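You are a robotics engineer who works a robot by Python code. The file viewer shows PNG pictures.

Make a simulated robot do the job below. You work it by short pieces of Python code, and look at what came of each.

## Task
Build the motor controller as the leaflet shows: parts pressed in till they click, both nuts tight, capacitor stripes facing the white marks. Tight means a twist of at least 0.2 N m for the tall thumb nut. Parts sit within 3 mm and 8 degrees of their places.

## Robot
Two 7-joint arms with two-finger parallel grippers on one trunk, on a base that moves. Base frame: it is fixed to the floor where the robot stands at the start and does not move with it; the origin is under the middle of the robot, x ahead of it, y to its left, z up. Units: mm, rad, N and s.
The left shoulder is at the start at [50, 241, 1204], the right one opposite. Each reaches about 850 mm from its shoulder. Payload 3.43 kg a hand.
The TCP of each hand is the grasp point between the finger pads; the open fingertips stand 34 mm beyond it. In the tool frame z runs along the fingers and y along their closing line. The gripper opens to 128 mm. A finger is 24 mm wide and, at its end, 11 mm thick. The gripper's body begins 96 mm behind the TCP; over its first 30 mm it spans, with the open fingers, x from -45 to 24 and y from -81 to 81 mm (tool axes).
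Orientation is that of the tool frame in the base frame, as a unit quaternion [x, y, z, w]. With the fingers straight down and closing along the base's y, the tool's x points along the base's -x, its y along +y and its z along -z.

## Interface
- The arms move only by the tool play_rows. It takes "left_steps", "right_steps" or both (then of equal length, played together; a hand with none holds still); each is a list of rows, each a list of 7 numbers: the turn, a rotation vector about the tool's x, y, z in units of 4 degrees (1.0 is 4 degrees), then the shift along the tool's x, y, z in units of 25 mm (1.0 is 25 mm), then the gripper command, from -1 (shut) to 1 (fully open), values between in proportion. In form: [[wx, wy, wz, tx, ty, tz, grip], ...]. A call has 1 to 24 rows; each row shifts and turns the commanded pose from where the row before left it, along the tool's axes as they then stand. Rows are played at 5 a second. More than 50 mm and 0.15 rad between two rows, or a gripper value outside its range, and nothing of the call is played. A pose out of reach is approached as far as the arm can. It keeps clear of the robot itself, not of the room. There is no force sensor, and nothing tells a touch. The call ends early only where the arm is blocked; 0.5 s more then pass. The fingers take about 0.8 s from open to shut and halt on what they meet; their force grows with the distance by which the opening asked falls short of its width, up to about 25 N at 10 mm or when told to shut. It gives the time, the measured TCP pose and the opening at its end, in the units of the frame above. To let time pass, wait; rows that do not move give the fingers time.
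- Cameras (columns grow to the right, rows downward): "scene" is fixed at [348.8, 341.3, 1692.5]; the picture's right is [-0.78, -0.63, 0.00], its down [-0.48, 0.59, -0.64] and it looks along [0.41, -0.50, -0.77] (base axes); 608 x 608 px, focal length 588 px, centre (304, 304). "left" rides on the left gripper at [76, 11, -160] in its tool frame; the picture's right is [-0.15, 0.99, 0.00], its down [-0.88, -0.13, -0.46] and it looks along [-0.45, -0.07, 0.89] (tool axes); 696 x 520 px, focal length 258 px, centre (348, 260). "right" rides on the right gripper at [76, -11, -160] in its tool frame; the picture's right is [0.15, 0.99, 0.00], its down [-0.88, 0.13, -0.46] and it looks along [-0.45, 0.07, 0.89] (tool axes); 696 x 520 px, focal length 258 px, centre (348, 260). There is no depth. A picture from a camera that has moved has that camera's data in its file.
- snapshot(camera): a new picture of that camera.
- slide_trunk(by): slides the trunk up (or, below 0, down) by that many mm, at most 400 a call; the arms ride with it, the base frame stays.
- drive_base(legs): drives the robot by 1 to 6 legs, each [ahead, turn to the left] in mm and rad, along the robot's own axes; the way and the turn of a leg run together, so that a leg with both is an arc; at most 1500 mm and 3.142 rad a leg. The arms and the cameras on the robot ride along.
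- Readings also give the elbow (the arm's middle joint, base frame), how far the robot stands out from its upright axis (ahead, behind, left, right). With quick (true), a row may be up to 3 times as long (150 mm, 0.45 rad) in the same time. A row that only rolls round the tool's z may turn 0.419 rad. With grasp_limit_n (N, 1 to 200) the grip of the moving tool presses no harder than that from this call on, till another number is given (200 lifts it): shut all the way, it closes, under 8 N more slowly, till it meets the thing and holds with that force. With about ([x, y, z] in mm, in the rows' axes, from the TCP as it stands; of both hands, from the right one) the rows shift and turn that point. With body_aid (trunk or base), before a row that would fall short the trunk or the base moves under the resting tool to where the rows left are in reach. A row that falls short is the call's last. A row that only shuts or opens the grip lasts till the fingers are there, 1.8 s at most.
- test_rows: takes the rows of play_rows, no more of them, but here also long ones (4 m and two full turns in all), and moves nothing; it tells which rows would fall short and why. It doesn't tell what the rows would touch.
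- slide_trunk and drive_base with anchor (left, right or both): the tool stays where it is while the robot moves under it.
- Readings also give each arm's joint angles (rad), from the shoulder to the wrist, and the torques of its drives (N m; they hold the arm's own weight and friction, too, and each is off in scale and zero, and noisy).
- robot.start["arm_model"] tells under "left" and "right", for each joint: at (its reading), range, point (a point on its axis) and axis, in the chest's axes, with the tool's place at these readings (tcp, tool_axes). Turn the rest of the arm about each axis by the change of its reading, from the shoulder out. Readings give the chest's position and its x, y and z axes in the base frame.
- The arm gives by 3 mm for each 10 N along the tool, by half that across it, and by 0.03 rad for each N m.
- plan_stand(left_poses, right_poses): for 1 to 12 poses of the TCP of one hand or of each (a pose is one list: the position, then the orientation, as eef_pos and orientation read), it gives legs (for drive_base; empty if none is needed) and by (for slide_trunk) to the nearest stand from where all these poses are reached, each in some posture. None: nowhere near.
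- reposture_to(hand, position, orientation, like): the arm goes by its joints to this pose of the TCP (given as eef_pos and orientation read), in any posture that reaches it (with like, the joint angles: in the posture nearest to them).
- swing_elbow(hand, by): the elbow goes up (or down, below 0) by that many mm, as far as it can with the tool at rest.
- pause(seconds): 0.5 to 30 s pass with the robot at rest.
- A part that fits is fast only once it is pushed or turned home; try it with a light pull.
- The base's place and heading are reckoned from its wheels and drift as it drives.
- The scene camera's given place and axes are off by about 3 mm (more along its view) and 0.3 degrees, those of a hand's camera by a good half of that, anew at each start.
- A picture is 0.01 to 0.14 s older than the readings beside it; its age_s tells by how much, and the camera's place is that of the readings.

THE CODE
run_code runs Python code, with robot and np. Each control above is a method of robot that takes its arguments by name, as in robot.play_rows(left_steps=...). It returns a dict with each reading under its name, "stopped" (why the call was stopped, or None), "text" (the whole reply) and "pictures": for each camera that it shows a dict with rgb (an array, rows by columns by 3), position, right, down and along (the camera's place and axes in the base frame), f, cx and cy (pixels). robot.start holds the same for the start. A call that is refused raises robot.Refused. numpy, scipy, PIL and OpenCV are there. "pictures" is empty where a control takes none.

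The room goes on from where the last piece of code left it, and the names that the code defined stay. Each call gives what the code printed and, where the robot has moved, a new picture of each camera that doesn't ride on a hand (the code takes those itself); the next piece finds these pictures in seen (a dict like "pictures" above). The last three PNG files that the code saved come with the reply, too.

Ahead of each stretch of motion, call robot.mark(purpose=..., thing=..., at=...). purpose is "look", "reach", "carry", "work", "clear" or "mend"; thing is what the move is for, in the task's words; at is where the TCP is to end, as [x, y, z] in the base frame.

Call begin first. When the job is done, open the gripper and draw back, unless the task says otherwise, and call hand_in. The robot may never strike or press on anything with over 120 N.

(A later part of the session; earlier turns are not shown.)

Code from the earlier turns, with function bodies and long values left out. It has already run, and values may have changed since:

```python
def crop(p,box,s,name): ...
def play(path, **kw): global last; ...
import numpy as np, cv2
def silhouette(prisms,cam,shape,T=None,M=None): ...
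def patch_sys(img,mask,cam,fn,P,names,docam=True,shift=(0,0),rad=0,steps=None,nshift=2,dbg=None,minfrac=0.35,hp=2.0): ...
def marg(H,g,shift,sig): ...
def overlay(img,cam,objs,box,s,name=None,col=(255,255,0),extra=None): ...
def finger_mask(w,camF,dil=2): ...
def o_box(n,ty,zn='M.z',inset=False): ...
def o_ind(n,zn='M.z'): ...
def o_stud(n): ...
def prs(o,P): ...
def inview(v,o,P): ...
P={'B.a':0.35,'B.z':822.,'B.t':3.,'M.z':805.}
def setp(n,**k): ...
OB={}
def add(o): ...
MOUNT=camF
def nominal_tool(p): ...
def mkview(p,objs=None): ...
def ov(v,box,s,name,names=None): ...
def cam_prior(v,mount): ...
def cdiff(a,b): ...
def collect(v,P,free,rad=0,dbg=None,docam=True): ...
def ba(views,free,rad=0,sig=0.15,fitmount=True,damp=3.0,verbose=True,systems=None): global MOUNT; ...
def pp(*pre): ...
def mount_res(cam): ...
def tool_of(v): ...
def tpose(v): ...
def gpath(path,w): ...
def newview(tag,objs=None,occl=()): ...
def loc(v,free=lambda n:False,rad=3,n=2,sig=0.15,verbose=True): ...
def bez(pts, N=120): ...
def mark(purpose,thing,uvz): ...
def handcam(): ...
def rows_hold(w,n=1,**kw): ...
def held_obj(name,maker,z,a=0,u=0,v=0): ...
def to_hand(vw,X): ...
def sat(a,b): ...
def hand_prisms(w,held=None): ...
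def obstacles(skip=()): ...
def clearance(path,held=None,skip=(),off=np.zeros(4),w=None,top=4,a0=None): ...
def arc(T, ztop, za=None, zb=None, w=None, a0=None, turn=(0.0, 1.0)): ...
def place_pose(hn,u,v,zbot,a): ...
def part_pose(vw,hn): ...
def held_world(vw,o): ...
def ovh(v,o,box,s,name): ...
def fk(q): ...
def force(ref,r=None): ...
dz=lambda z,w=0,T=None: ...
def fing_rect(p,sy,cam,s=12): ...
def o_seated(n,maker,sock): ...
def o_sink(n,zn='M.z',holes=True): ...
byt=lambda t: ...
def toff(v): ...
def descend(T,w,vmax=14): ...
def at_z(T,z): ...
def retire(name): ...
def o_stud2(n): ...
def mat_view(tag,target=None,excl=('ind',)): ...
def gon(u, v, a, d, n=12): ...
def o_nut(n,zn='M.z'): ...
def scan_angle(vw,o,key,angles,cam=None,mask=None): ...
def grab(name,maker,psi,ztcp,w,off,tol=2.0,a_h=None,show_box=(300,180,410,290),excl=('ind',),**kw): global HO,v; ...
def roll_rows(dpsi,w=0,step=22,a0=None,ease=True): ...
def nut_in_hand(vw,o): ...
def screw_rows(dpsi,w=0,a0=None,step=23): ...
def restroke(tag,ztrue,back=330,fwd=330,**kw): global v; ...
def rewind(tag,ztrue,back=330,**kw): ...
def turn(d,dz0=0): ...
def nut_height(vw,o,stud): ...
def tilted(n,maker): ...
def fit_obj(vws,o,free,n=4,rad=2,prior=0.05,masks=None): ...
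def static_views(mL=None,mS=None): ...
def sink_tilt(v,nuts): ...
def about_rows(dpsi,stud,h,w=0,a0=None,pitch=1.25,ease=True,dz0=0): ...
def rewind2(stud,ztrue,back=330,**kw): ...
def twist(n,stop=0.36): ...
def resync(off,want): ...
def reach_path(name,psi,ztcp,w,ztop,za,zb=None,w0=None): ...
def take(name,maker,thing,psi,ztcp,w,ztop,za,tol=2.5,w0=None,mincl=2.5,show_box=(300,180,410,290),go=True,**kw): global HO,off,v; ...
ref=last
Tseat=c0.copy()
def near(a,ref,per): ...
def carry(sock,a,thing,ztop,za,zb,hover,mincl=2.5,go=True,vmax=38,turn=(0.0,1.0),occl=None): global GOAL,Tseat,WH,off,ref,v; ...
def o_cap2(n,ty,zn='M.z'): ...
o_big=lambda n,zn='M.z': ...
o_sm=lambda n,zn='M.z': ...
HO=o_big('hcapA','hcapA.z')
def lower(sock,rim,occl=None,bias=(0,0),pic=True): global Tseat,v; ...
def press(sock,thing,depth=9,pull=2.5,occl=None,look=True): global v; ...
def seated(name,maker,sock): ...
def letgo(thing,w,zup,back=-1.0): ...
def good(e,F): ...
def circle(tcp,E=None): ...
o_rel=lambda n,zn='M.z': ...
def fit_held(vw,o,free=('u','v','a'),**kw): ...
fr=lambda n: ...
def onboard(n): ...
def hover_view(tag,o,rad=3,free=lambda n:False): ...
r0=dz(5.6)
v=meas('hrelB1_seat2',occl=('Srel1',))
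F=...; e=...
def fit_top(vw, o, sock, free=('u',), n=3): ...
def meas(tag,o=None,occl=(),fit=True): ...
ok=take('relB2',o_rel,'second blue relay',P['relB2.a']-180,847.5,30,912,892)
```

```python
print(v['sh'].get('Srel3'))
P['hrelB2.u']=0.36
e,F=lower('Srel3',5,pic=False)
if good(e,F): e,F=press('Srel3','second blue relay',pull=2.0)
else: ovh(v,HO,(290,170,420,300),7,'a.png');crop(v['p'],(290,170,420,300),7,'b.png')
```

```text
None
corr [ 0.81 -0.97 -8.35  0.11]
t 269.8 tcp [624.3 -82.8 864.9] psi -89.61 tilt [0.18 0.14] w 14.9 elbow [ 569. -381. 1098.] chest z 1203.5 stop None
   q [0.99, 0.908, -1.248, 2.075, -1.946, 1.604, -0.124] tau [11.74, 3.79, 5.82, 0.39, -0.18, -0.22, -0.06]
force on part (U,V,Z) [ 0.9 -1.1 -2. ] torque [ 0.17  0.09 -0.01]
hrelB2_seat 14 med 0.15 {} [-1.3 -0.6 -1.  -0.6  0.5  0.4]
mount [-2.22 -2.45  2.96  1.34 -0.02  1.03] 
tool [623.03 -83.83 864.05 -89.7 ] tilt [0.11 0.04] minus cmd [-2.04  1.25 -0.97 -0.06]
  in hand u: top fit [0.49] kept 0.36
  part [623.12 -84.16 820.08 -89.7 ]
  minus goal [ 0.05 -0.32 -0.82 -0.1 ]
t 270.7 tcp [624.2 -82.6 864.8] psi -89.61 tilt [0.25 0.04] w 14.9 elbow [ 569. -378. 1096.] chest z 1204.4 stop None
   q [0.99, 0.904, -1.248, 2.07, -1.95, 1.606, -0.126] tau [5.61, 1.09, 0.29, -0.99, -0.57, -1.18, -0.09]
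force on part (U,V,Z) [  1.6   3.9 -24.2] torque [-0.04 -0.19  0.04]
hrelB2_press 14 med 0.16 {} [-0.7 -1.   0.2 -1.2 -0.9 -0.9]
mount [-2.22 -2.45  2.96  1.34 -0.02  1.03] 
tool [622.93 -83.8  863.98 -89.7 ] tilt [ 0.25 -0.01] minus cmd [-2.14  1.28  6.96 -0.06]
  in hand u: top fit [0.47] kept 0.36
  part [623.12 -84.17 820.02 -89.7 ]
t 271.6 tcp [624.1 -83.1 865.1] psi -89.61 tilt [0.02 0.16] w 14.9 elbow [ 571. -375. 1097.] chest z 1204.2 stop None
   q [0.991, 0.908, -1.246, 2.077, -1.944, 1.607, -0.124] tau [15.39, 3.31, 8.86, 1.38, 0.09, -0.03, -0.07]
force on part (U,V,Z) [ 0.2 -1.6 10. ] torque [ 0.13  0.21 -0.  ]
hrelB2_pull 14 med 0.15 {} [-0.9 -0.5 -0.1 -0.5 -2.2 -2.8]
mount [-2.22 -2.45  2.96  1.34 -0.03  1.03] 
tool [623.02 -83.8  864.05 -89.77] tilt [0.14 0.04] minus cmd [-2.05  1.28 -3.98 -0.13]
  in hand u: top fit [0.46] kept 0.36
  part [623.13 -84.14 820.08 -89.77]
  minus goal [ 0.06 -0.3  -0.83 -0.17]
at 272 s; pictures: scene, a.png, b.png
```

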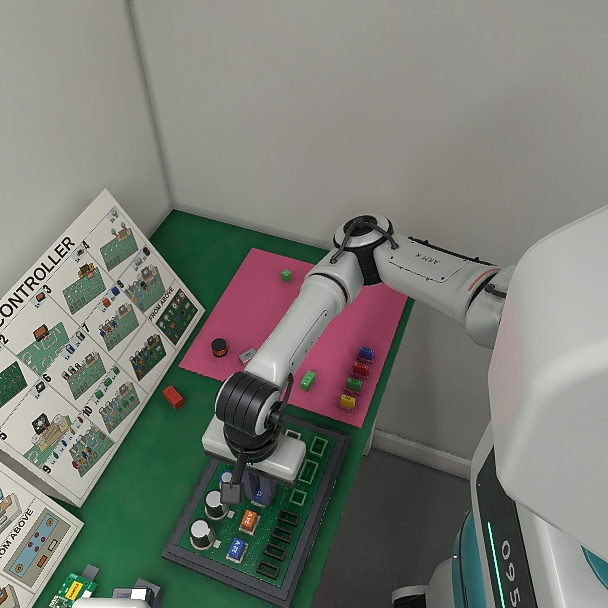

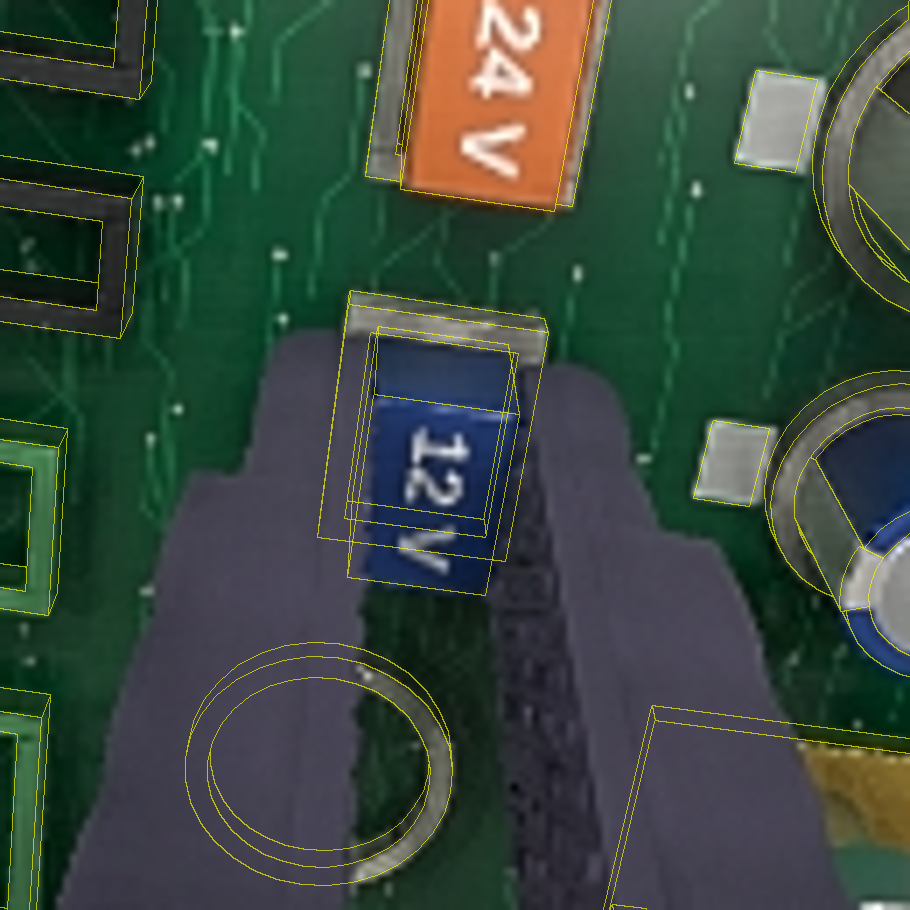

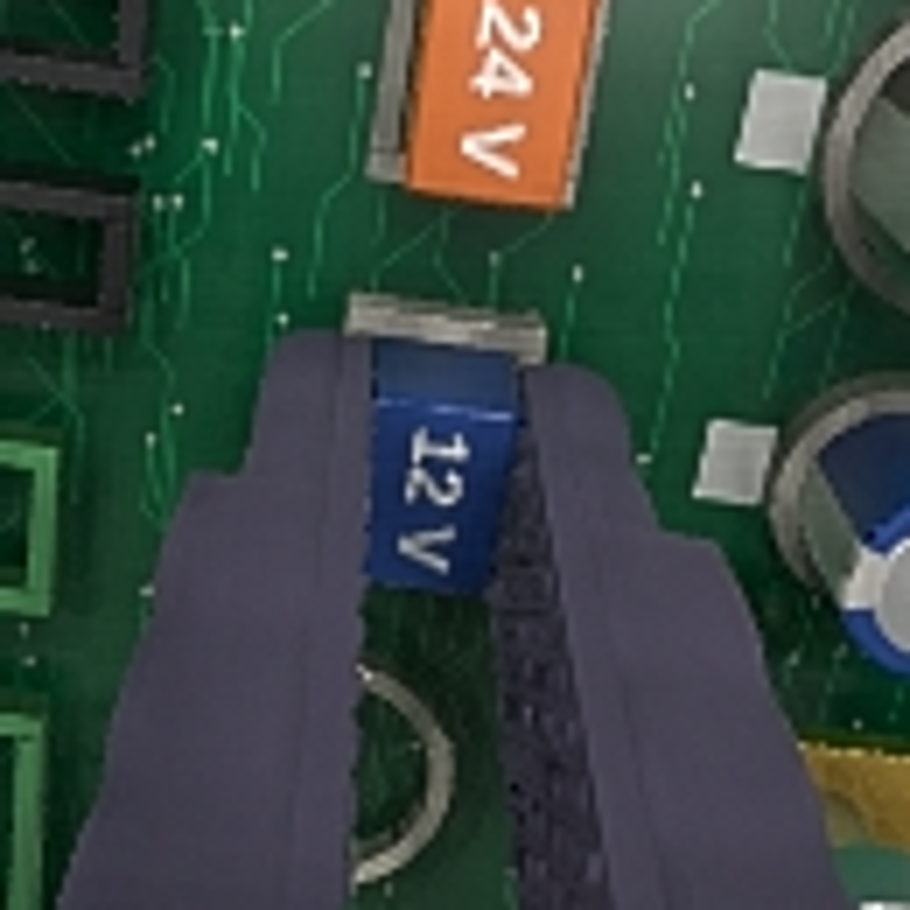

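```python
seated('relB2',o_rel,'Srel3');P['relB2.z']=820.6
OB['capC'].names.append('capC.z') if 'capC.z' not in OB['capC'].names else None
vs2=[byt(t) for t in('hcapC_hover','hcapC_seat','hrelB1_hover2','hrelB1_seat2','hrelB1_press','hrelB2_hover','hrelB2_seat','hrelB2_press')]
fr=lambda n:n.split('.')[0] in('capA','capB','capC','relO','relB1') and n.split('.')[1] in 'uvza'
for it in range(6): ba(vs2,fr,rad=0,fitmount=False,verbose=it==5)
pp('capA','capB','capC','relO','relB1')
ov(byt('hrelB2_seat'),(380,60,540,280),5,'a.png')
```

```text
hcapC_hover 13 med 0.13 {} [ 0.2 -1.8  0.7  0.5  1.5 -0.5]
hcapC_seat 13 med 0.11 {} [ 0.4 -1.8  0.5 -0.2  2.6  0.2]
hrelB1_hover2 16 med 0.16 {} [-1.6 -1.7  0.8 -0.5 -0.1  1. ]
hrelB1_seat2 14 med 0.12 {} [-0.9 -1.8  0.4 -1.3 -1.3  2.3]
hrelB1_press 14 med 0.11 {} [-1.  -1.9  0.4 -1.2 -1.7  2.1]
hrelB2_hover 14 med 0.07 {} [-0.8 -1.  -0.2 -2.3 -0.5  0.1]
hrelB2_seat 14 med 0.12 {} [-1.3 -0.6 -0.8 -0.6  0.6  0.2]
hrelB2_press 14 med 0.09 {} [-0.7 -0.9  0.3 -1.6 -1.  -1. ]
mount [-2.22 -2.45  2.96  1.34 -0.03  1.03] max step 0.30
relB1: u=623.02 v=1.57 a=-89.86 z=822.12 | relO: u=622.48 v=-40.94 a=91.57 z=821.92 | capA: u=676.95 v=1.99 a=181.82 z=822.50 | capB: u=677.42 v=-43.71 a=-180.74 z=821.87 | capC: u=677.76 v=-83.50 a=-180.10 z=821.44
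at 272 s; pictures: a.png
```

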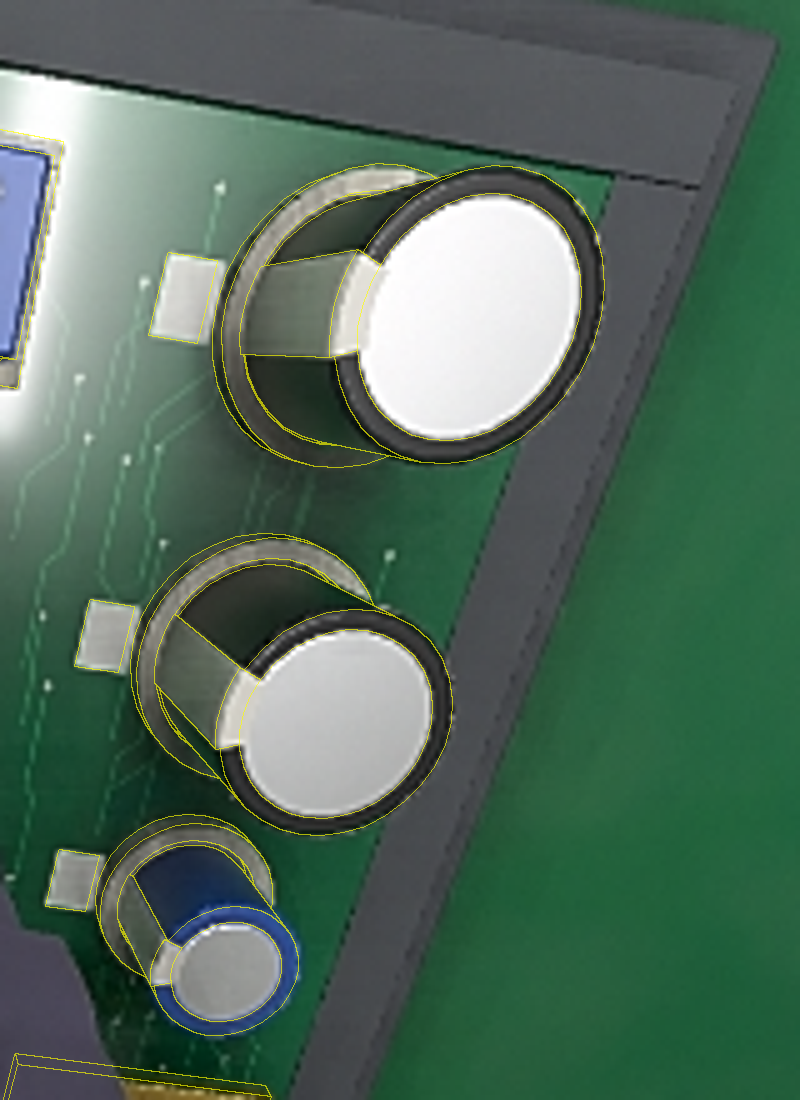

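```python
o_can=lambda n,zn='M.z':o_box(n,'canT',zn)
P['relB2.z']=821.9
pp('can','canT','ind','indC','Scan','Sind')
letgo('second blue relay',30,895,back=-1)
FREE=None;OFFM=np.array([-0.4,1.8,-1.7,0.15])
ok=take('can',o_can,'RF can',P['can.a']-180,846.4,30,925,895)
print(ok)
if ok:
    FREE=('u',);P['hcan.v']=0.;P['hcan.a']=0.;fit_held(v,HO)
    overlay(v['img'],handcam(),[HO.fn(P)],(300,180,410,290),8,'a.png')
    crop(v['p'],(300,180,410,290),8,'b.png')
```

```text
Sind: u=616.34 v=-131.77 | Scan: u=616.71 v=-183.41 | can: u=753.62 v=-318.05 a=57.75 | canT: l=31.15 w=17.41 h=14.73 | ind: u=811.15 v=-315.58 d=27.15 h=22.71 | indC: d=25.26
t 272.3 tcp [625.  -82.6 864. ] psi -89.61 tilt [0.18 0.14] w 30.1 elbow [ 571. -379. 1095.] chest z 1204.6 stop None
   q [0.991, 0.906, -1.246, 2.072, -1.944, 1.606, -0.127] tau [12.67, 3.35, 6.26, 0.89, 0.09, -0.11, -0.09]
clear [('relB2', (4.9, 'finger', 0)), ('can', (6.3, 'finger', 13)), ('jig', (8.7, 'finger', 0)), ('Sf4', (11.2, 'finger', 0)), ('nutA', (13.5, 'finger', 2)), ('capC', (14.2, 'finger', 0))]
t 275.5 tcp [ 753.9 -319.   845.7] psi -122.54 tilt [-0.15  0.07] w 30.1 elbow [ 501. -469. 1146.] chest z 1204.5 stop None
   q [0.873, 1.304, -1.103, 1.587, -1.747, 1.365, -0.394] tau [10.74, 9.54, 7.0, 0.01, -0.04, -0.22, -0.04]
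can_pre 7 med 0.13 {'Scan': 0.7} [-1.1 -0.3  0.9  3.8 -1.8  1.6]
mount [-2.22 -2.45  2.96  1.34 -0.03  1.02] max step 0.07
tool [ 753.13 -318.2   846.82 -122.53] tilt [-0.    0.26] minus cmd [-0.9   1.65 -1.28 -0.14]
can [np.float64(753.52), np.float64(-318.27), np.float64(58.1)] moved [np.float64(-0.11), np.float64(-0.22), np.float64(0.34)] seen
in hand frame [  0.01   0.47 -43.44]
t 276.5 tcp [ 754.  -318.9  845.6] psi -122.54 tilt [-0.15  0.07] w 17.0 elbow [ 502. -467. 1147.] chest z 1204.5 stop None
   q [0.873, 1.304, -1.103, 1.587, -1.747, 1.365, -0.394] tau [10.85, 8.99, 6.71, 0.2, -0.01, -0.23, -0.06]
tool [ 753.14 -318.14  846.55 -122.52] tilt [-0.03  0.33] minus cmd [-0.88  1.71 -1.55 -0.13]
held hcan {'u': np.float64(0.04), 'v': np.float64(-0.17), 'z': -43.57, 'a': np.float64(179.58)} sd [0.08 0.2  0.7 ] noise 13.4
True
held hcan {'u': np.float64(0.02), 'v': 0.0, 'z': -43.57, 'a': 0.0} sd [0.08] noise 13.4
at 277 s; pictures: scene, a.png, b.png
```

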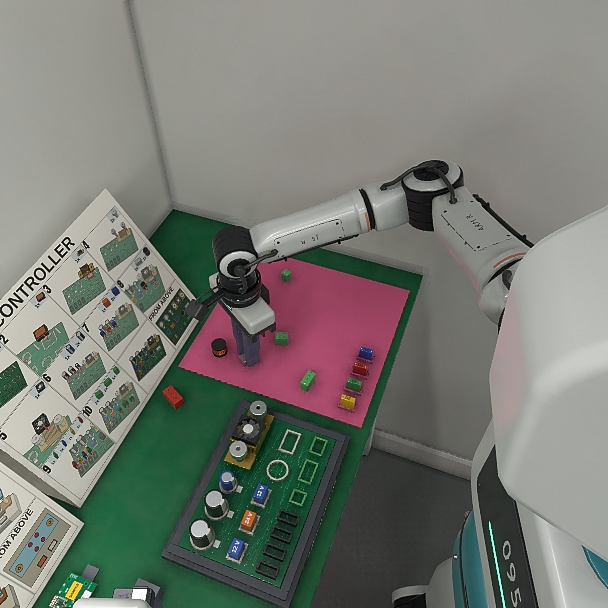

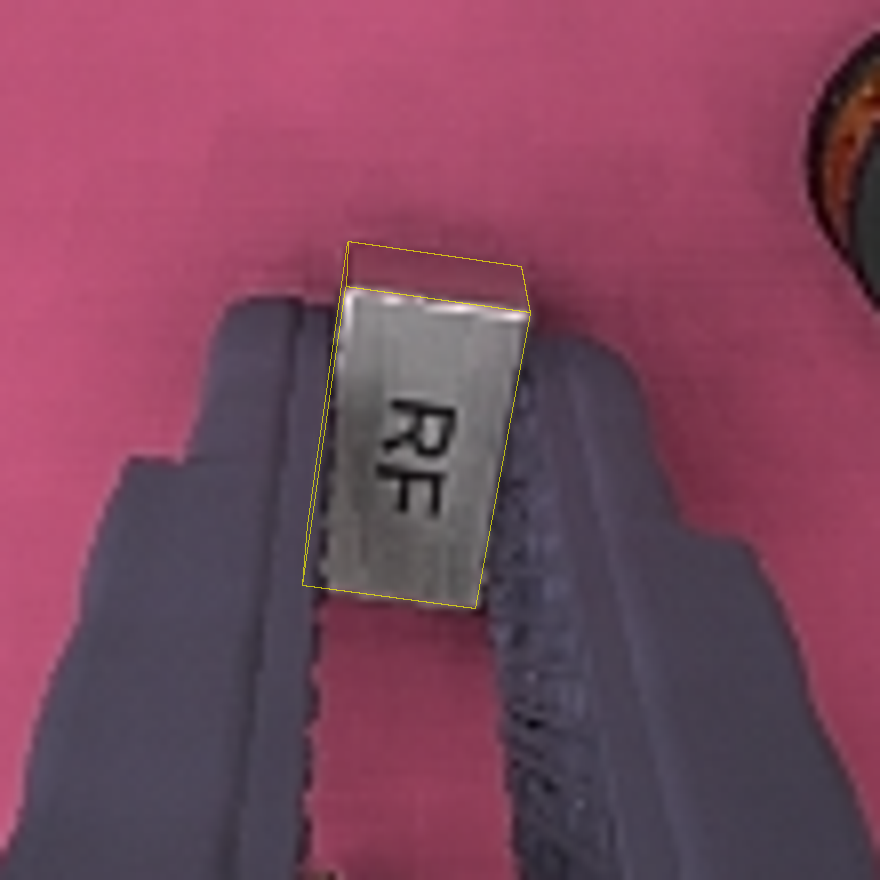

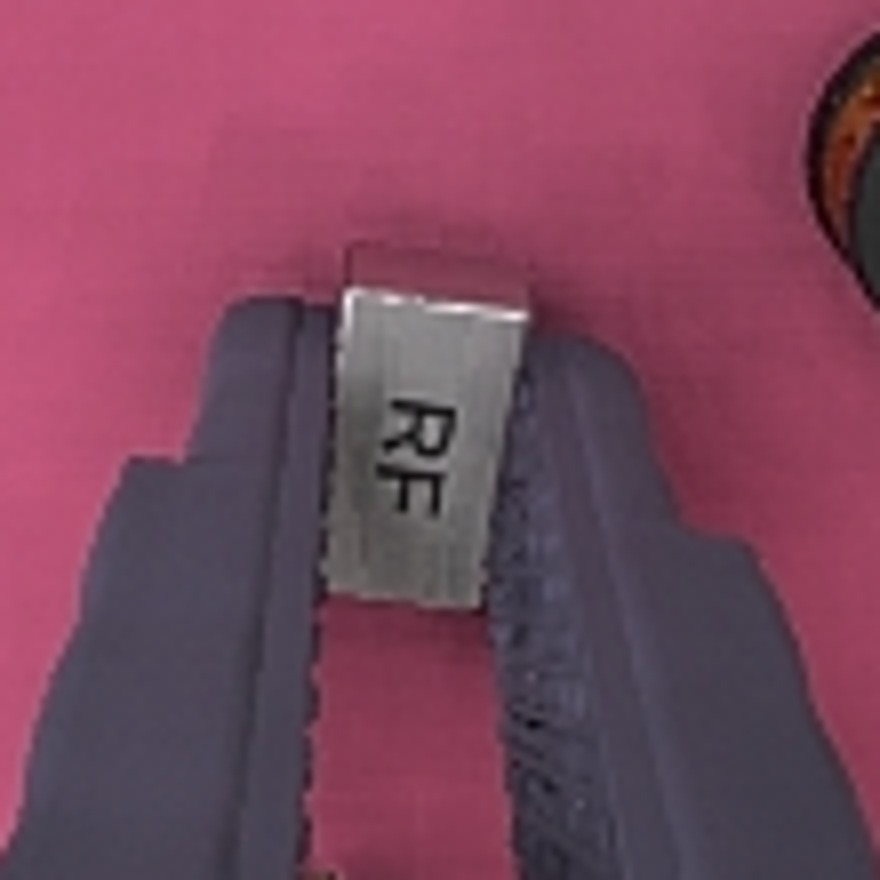

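```python
OFFB=np.array([-1.7,1.2,-1.3,0.05])
print(carry('Scan',-89.6,'RF can',924,880,895,7.5))
```

```text
12 rows to [ 618.4 -184.6  865.8  -89.6    0. ]
clear [('Scan', (2.9, 'held', 10)), ('jig', (6.5, 'held', 10)), ('nutB', (10.7, 'held', 6)), ('fan', (14.7, 'held', 7)), ('St3', (17.8, 'finger', 10)), ('St4', (17.9, 'finger', 11))]
t 279.1 tcp [ 617.8 -182.   871.1] psi -89.86 tilt [-0.03 -0.16] w 17.0 elbow [ 510. -462. 1143.] chest z 1204.3 stop None
   q [0.89, 1.262, -1.171, 2.206, -1.88, 1.484, -0.309] tau [8.83, 5.99, 6.0, 0.65, -0.01, -0.29, -0.06]
hcan_hover 10 med 0.09 {} [-0.5 -0.4  0.1 -0.1 -0.5 -1.6]
mount [-2.22 -2.45  2.96  1.34 -0.03  1.02] 
tool [ 616.99 -183.29  871.03  -89.77] tilt [ 0.16 -0.02] minus cmd [-1.42  1.31 -2.25 -0.12]
held hcan {'u': np.float64(0.02), 'v': 0.0, 'z': -43.57, 'a': 0.0} sd [0.09] noise 22.4
part [ 617.11 -183.32  827.45  -89.77] goal [ 616.71 -183.41  820.9   -89.6 ]
True
at 279 s; pictures: scene, a.png, b.png
```

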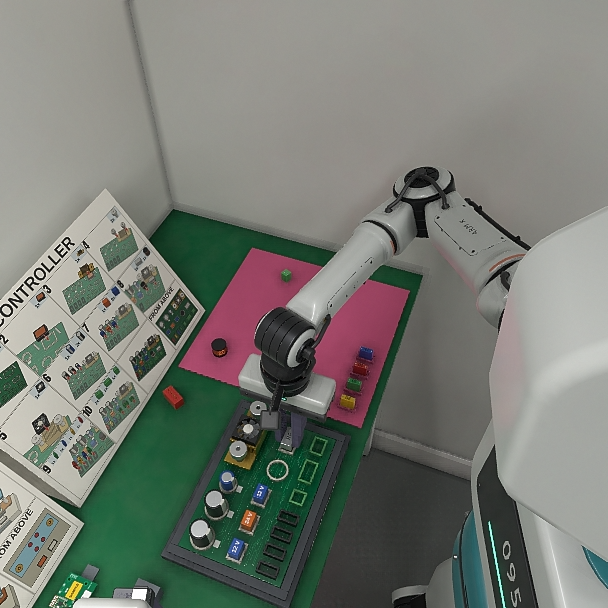

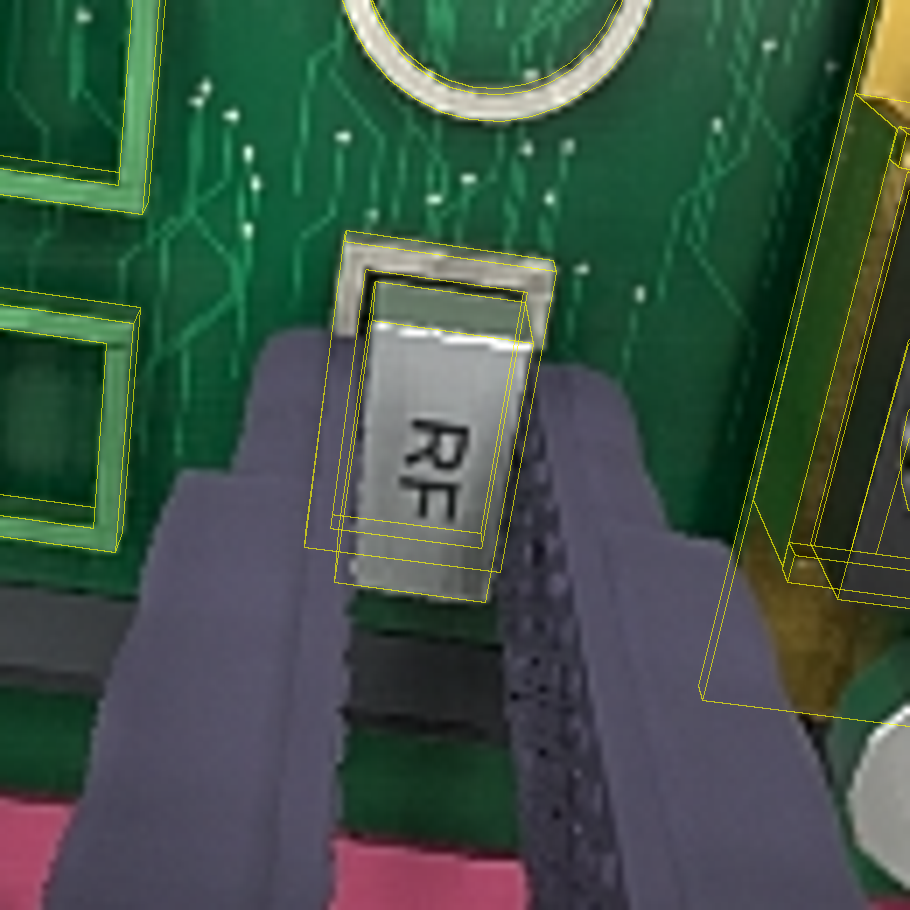

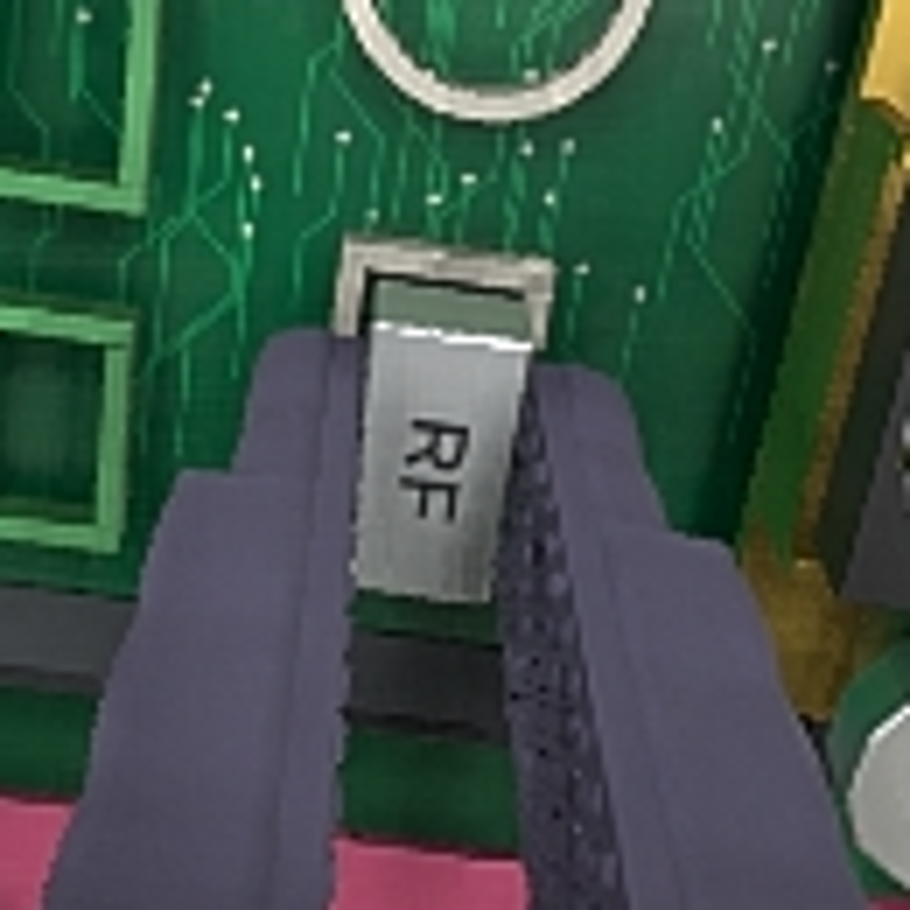

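```python
e,F=lower('Scan',4.5,pic=False)
if good(e,F): e,F=press('Scan','RF can',pull=2.0)
else: ovh(v,HO,(290,170,420,300),7,'a.png');crop(v['p'],(290,170,420,300),7,'b.png')
```

```text
corr [-0.4  -0.09 -6.55  0.17]
t 280.2 tcp [ 618.3 -182.1  867.5] psi -89.61 tilt [0.09 0.07] w 17.0 elbow [ 509. -464. 1138.] chest z 1204.0 stop None
   q [0.881, 1.258, -1.175, 2.201, -1.89, 1.473, -0.309] tau [6.37, 4.88, 3.83, -0.2, -0.08, -0.72, -0.06]
force on part (U,V,Z) [  0.9   1.7 -10.1] torque [-0.01  0.    0.  ]
hcan_seat 9 med 0.11 {} [-1.1 -0.1 -0.   1.4  0.6  0. ]
mount [-2.22 -2.45  2.96  1.34 -0.03  1.02] 
tool [ 616.87 -182.52  867.55  -89.74] tilt [0.09 0.22] minus cmd [-1.13  2.16  1.82 -0.26]
  in hand u: top fit [0.] kept 0.02
  part [ 616.94 -182.38  823.97  -89.74]
  minus goal [ 0.23  1.03  3.07 -0.14]
at 280 s; pictures: scene, a.png, b.png
```

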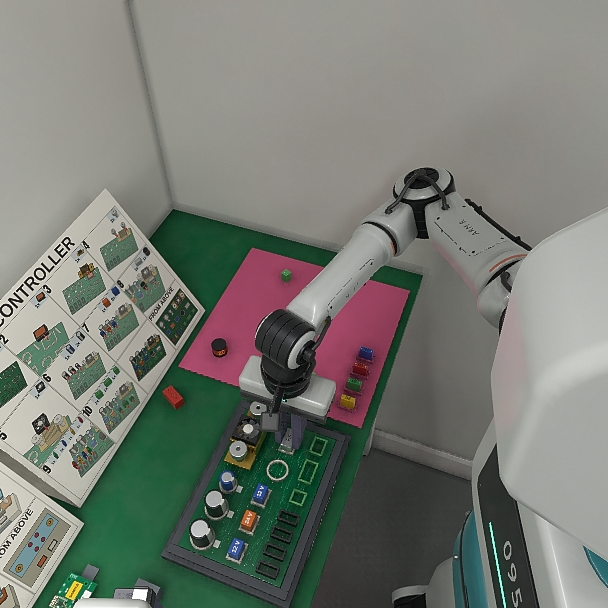

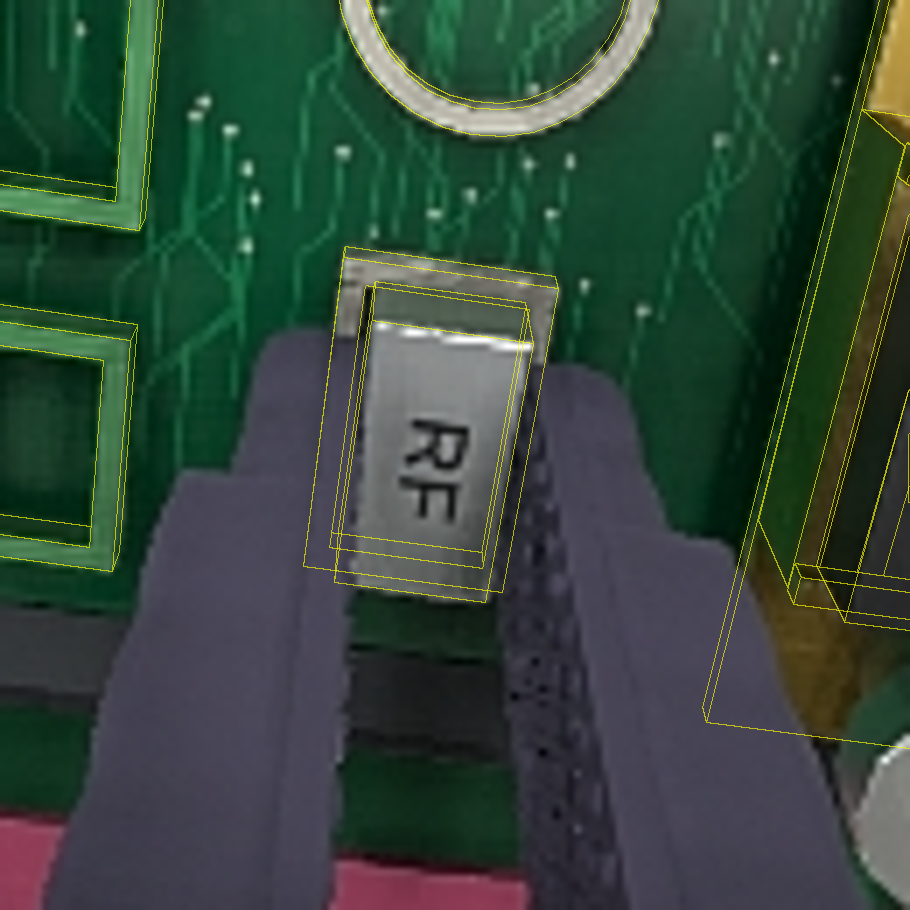

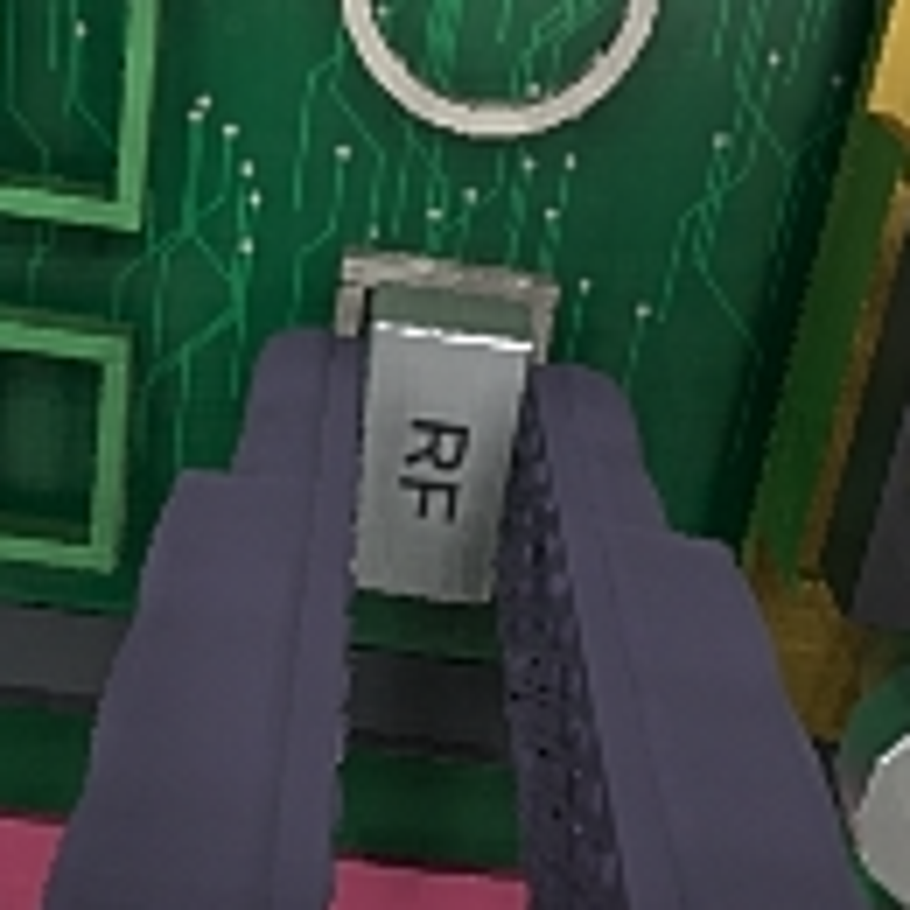

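```python
def err():
    e=part_pose(v,HO.name)-GOAL;e[3]=(e[3]+180)%360-180;return e
def unstick(sock,thing,e,shift=None):
    global v
    mark('mend',thing,Tseat)
    h=e[2]+0.9;r0=dz(h);Tseat[:2]-=e[:2] if shift is None else shift
    zs=list(np.arange(h-2,-0.5,-2.5))+[-1]
    play([r0,dz(h)]+[dz(z) for z in zs])
    F=force(ref);v=meas(HO.name+'_seat2',occl=(sock,));e=err();print('  minus goal',e.round(2));return e,F
def pics(): ovh(v,HO,(290,170,420,300),7,'a.png');crop(v['p'],(290,170,420,300),7,'b.png')
e,F=unstick('Scan','RF can',e)
if good(e,F): e,F=press('Scan','RF can',pull=2.0)
else: pics()
```

```text
t 281.4 tcp [ 617.6 -182.8  863.2] psi -89.77 tilt [ 0.07 -0.09] w 17.0 elbow [ 508. -464. 1138.] chest z 1204.5 stop None
   q [0.874, 1.26, -1.178, 2.201, -1.895, 1.468, -0.311] tau [8.32, 5.85, 5.52, 0.56, -0.02, -0.25, -0.05]
force on part (U,V,Z) [-0.1 -0.1 -1.7] torque [-0.02 -0.02 -0.01]
hcan_seat2 9 med 0.12 {} [-0.8 -0.9  0.7 -0.1 -0.6 -0.5]
mount [-2.22 -2.45  2.96  1.34 -0.03  1.02] 
tool [ 616.3  -184.01  864.22  -89.77] tilt [0.03 0.03] minus cmd [-1.47  1.71 -1.5  -0.29]
  in hand u: top fit [0.07] kept 0.02
  part [ 616.33 -184.01  820.65  -89.77]
  minus goal [-0.38 -0.6  -0.26 -0.17]
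t 282.3 tcp [ 617.9 -183.8  863.1] psi -89.77 tilt [ 0.07 -0.09] w 17.0 elbow [ 511. -463. 1136.] chest z 1203.5 stop None
   q [0.869, 1.258, -1.178, 2.196, -1.902, 1.464, -0.312] tau [3.29, 3.34, 0.45, -0.62, -0.31, -1.0, -0.14]
force on part (U,V,Z) [  1.1   3.2 -23.3] torque [-0.13 -0.18  0.09]
hcan_press 9 med 0.14 {} [-1.  -0.8  0.8  1.1 -0.5 -1. ]
mount [-2.22 -2.45  2.96  1.34 -0.03  1.02] 
tool [ 616.58 -184.02  862.98  -89.74] tilt [0.13 0.02] minus cmd [-1.2   1.7   5.26 -0.26]
  in hand u: top fit [0.04] kept 0.02
  part [ 616.68 -184.03  819.41  -89.74]
t 283.2 tcp [ 618.1 -183.7  865.3] psi -89.61 tilt [-0.14 -0.39] w 17.0 elbow [ 511. -463. 1136.] chest z 1204.3 stop None
   q [0.874, 1.258, -1.175, 2.201, -1.895, 1.477, -0.309] tau [12.36, 6.11, 7.96, 0.72, 0.04, -0.04, -0.02]
force on part (U,V,Z) [ 0.3 -0.7  9.2] torque [-0.04  0.15 -0.05]
hcan_pull 9 med 0.12 {} [-1.  -0.7 -1.2  7.1 -2.6  0.1]
mount [-2.22 -2.45  2.96  1.34 -0.03  1.02] 
tool [ 616.64 -184.07  863.23  -89.74] tilt [0.05 0.07] minus cmd [-1.14  1.65 -5.49 -0.26]
  in hand u: top fit [0.09] kept 0.02
  part [ 616.68 -184.04  819.66  -89.74]
  minus goal [-0.03 -0.62 -1.24 -0.14]
at 283 s; pictures: scene, a.png, b.png
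```

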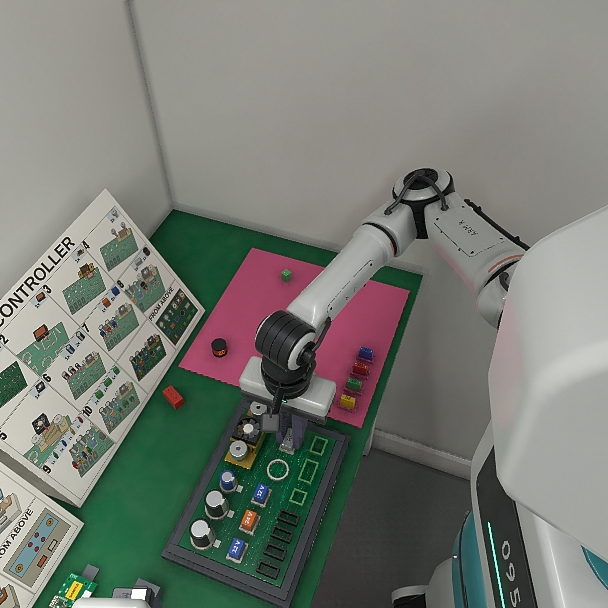

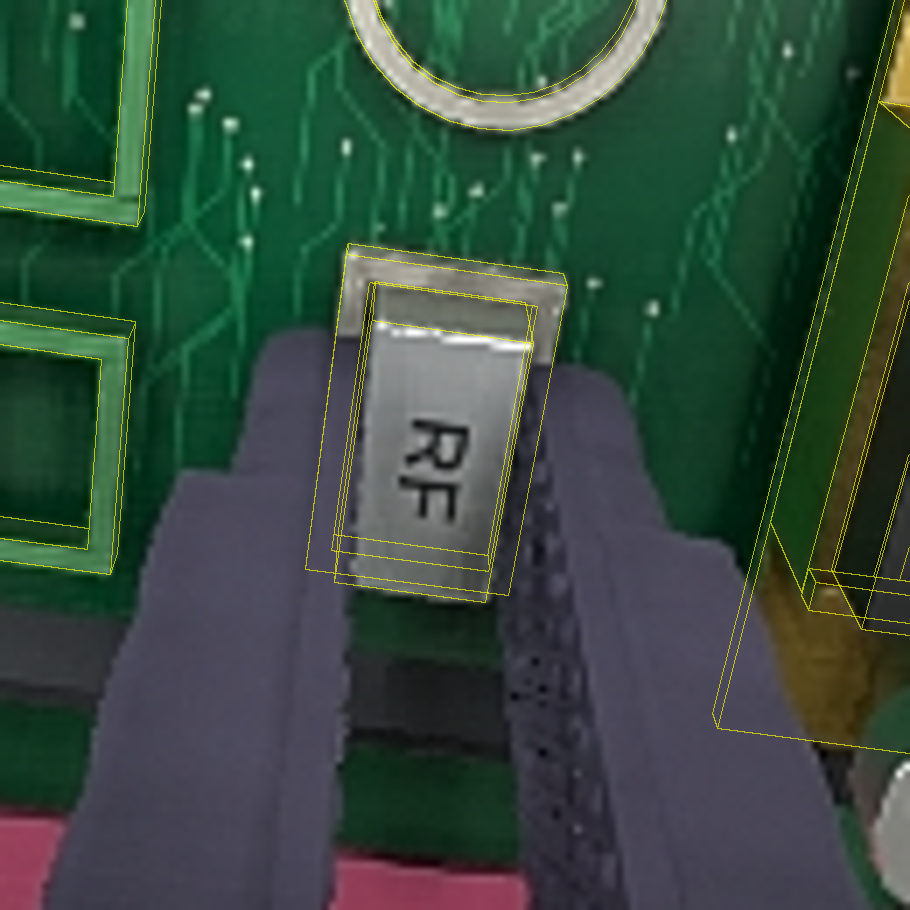

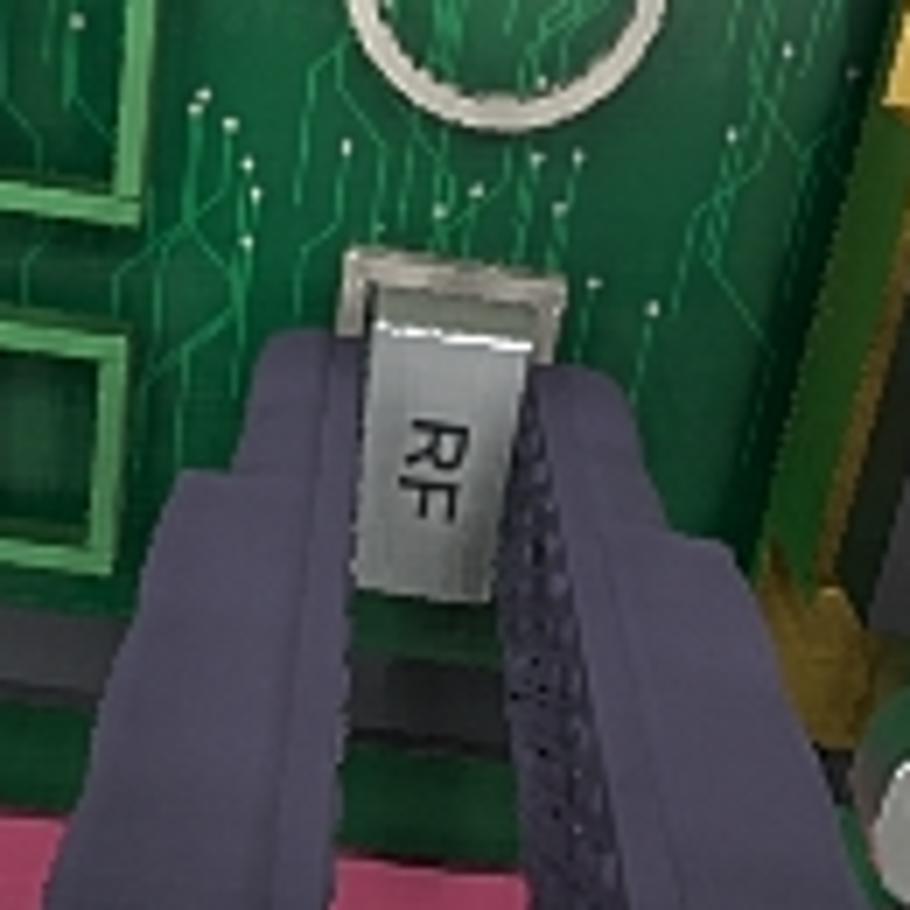

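```python
seated('can',o_can,'Scan');P['can.z']=821.3
letgo('RF can',30,895,back=-1.2)
FREE=None
ok=take('ind',o_ind,'choke',-90,847.2,42,922,893,w0=30)
print(ok)
crop(v['p'],(300,180,410,290),8,'b.png')
```

```text
t 284.1 tcp [ 618.6 -184.3  864.3] psi -89.61 tilt [-0.07  0.09] w 29.9 elbow [ 507. -464. 1141.] chest z 1204.6 stop None
   q [0.871, 1.264, -1.173, 2.199, -1.894, 1.466, -0.316] tau [9.54, 5.39, 5.26, 0.79, 0.0, -0.23, -0.09]
clear [('can', (5.5, 'finger', 0)), ('ind', (7.4, 'finger', 11)), ('fan', (7.7, 'finger', 2)), ('nutB', (9.0, 'finger', 2)), ('jig', (10.3, 'finger', 0)), ('sink', (10.5, 'finger', 1))]
t 287.1 tcp [ 809.8 -315.   847.2] psi -90.18 tilt [0.09 0.07] w 41.8 elbow [ 537. -435. 1130.] chest z 1198.9 stop None
   q [1.028, 1.148, -1.168, 1.314, -1.754, 1.419, -1.084] tau [12.82, 7.59, 6.82, -0.15, 0.0, -0.27, -0.05]
ind_pre 5 med 0.06 {} [-0.5 -0.1  0.1 -0.9 -0.8 -0.7]
mount [-2.22 -2.45  2.96  1.34 -0.03  1.02] max step 0.03
tool [ 809.55 -315.08  847.57  -90.14] tilt [0.13 0.03] minus cmd [-2.01  2.29 -1.33  0.01]
ind [np.float64(810.9), np.float64(-316.0)] moved [np.float64(-0.25), np.float64(-0.43)] seen
in hand frame [  0.94   1.26 -44.19]
t 287.9 tcp [ 809.9 -315.1  847.4] psi -90.18 tilt [0.19 0.13] w 26.6 elbow [ 537. -435. 1131.] chest z 1198.9 stop None
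   q [1.028, 1.15, -1.168, 1.316, -1.754, 1.419, -1.084] tau [13.38, 6.69, 6.25, 0.05, 0.08, 0.06, -0.11]
tool [ 809.51 -315.28  847.7   -90.17] tilt [0.2  0.03] minus cmd [-2.04  2.09 -1.2  -0.02]
held hind {'u': np.float64(1.0), 'v': np.float64(0.31), 'z': -44.73, 'a': 90.17} sd [0.05 0.07] noise 7.5
True
at 288 s; pictures: scene, a.png, b.png
```

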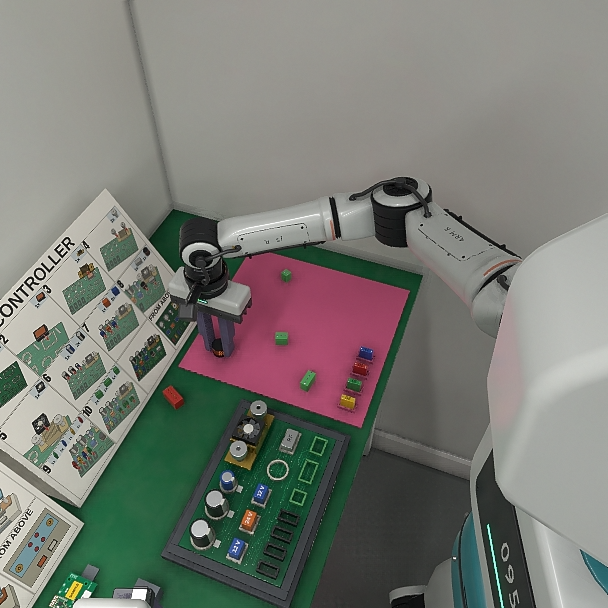

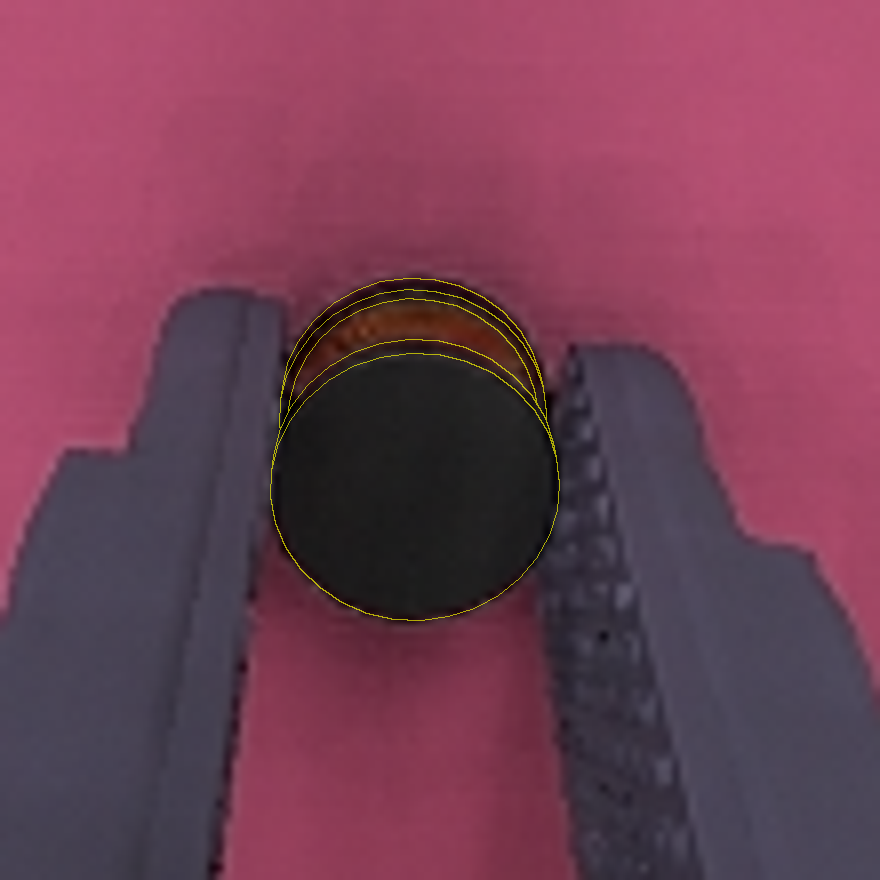

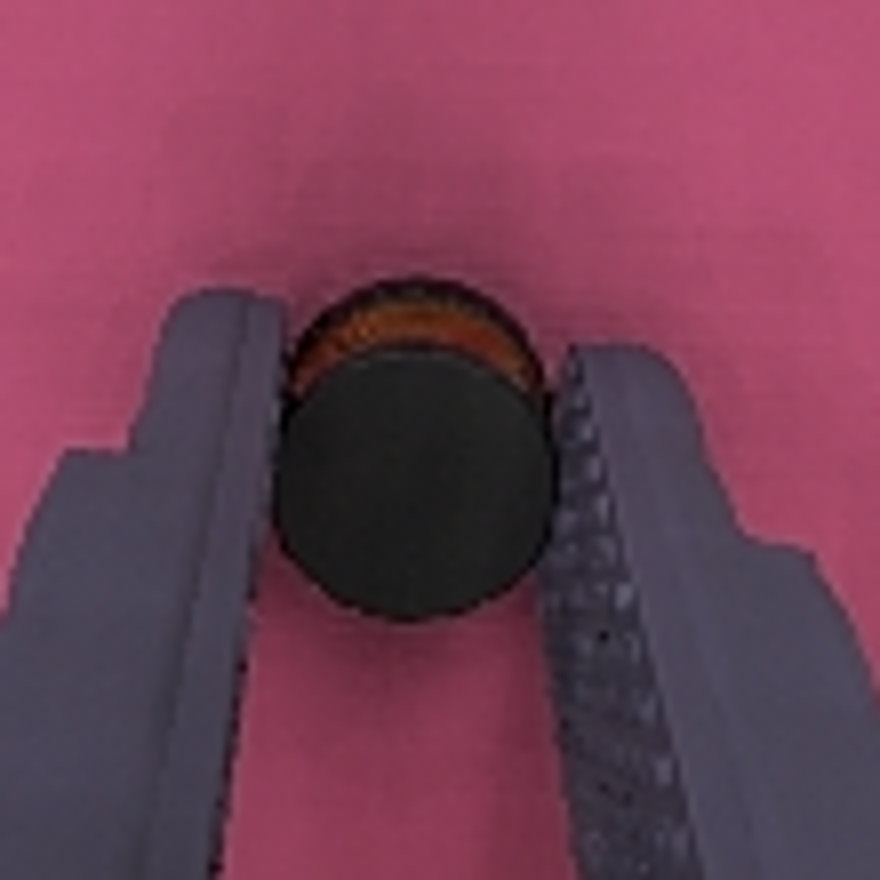

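```python
P['hind.v']=0.1;FREE=('u',)
OFFB=np.array([-1.7,1.3,-1.6,0.])
print(carry('Sind',0.,'choke',926,880,898,9))
```

```text
14 rows to [ 617.9 -132.1  867.2  -90.2    0. ]
clear [('Sind', (5.2, 'held', 13)), ('jig', (8.0, 'held', 12)), ('nutB', (11.1, 'held', 8)), ('fan', (11.7, 'held', 9)), ('sink', (13.9, 'finger', 13)), ('St2', (15.4, 'finger', 12))]
t 290.9 tcp [ 616.9 -129.9  874.4] psi -90.18 tilt [0.09 0.07] w 26.6 elbow [ 545. -425. 1119.] chest z 1198.4 stop None
   q [0.997, 1.086, -1.234, 2.182, -1.887, 1.571, -0.169] tau [11.07, 4.31, 6.47, 0.45, 0.08, -0.3, -0.11]
hind_hover 15 med 0.16 {} [-0.8  0.6  0.6 -2.3 -1.6 -0.9]
mount [-2.22 -2.45  2.96  1.34 -0.03  1.02] 
tool [ 616.16 -129.78  875.15  -90.15] tilt [ 0.14 -0.05] minus cmd [-1.78  2.29 -1.08  0.02]
held hind {'u': np.float64(0.91), 'v': 0.1, 'z': -44.73, 'a': 90.17} sd [0.1] noise 10.3
part [ 616.37 -130.73  830.42    0.02] goal [ 616.34 -131.77  820.9     0.  ]
True
at 291 s; pictures: scene, a.png, b.png
```

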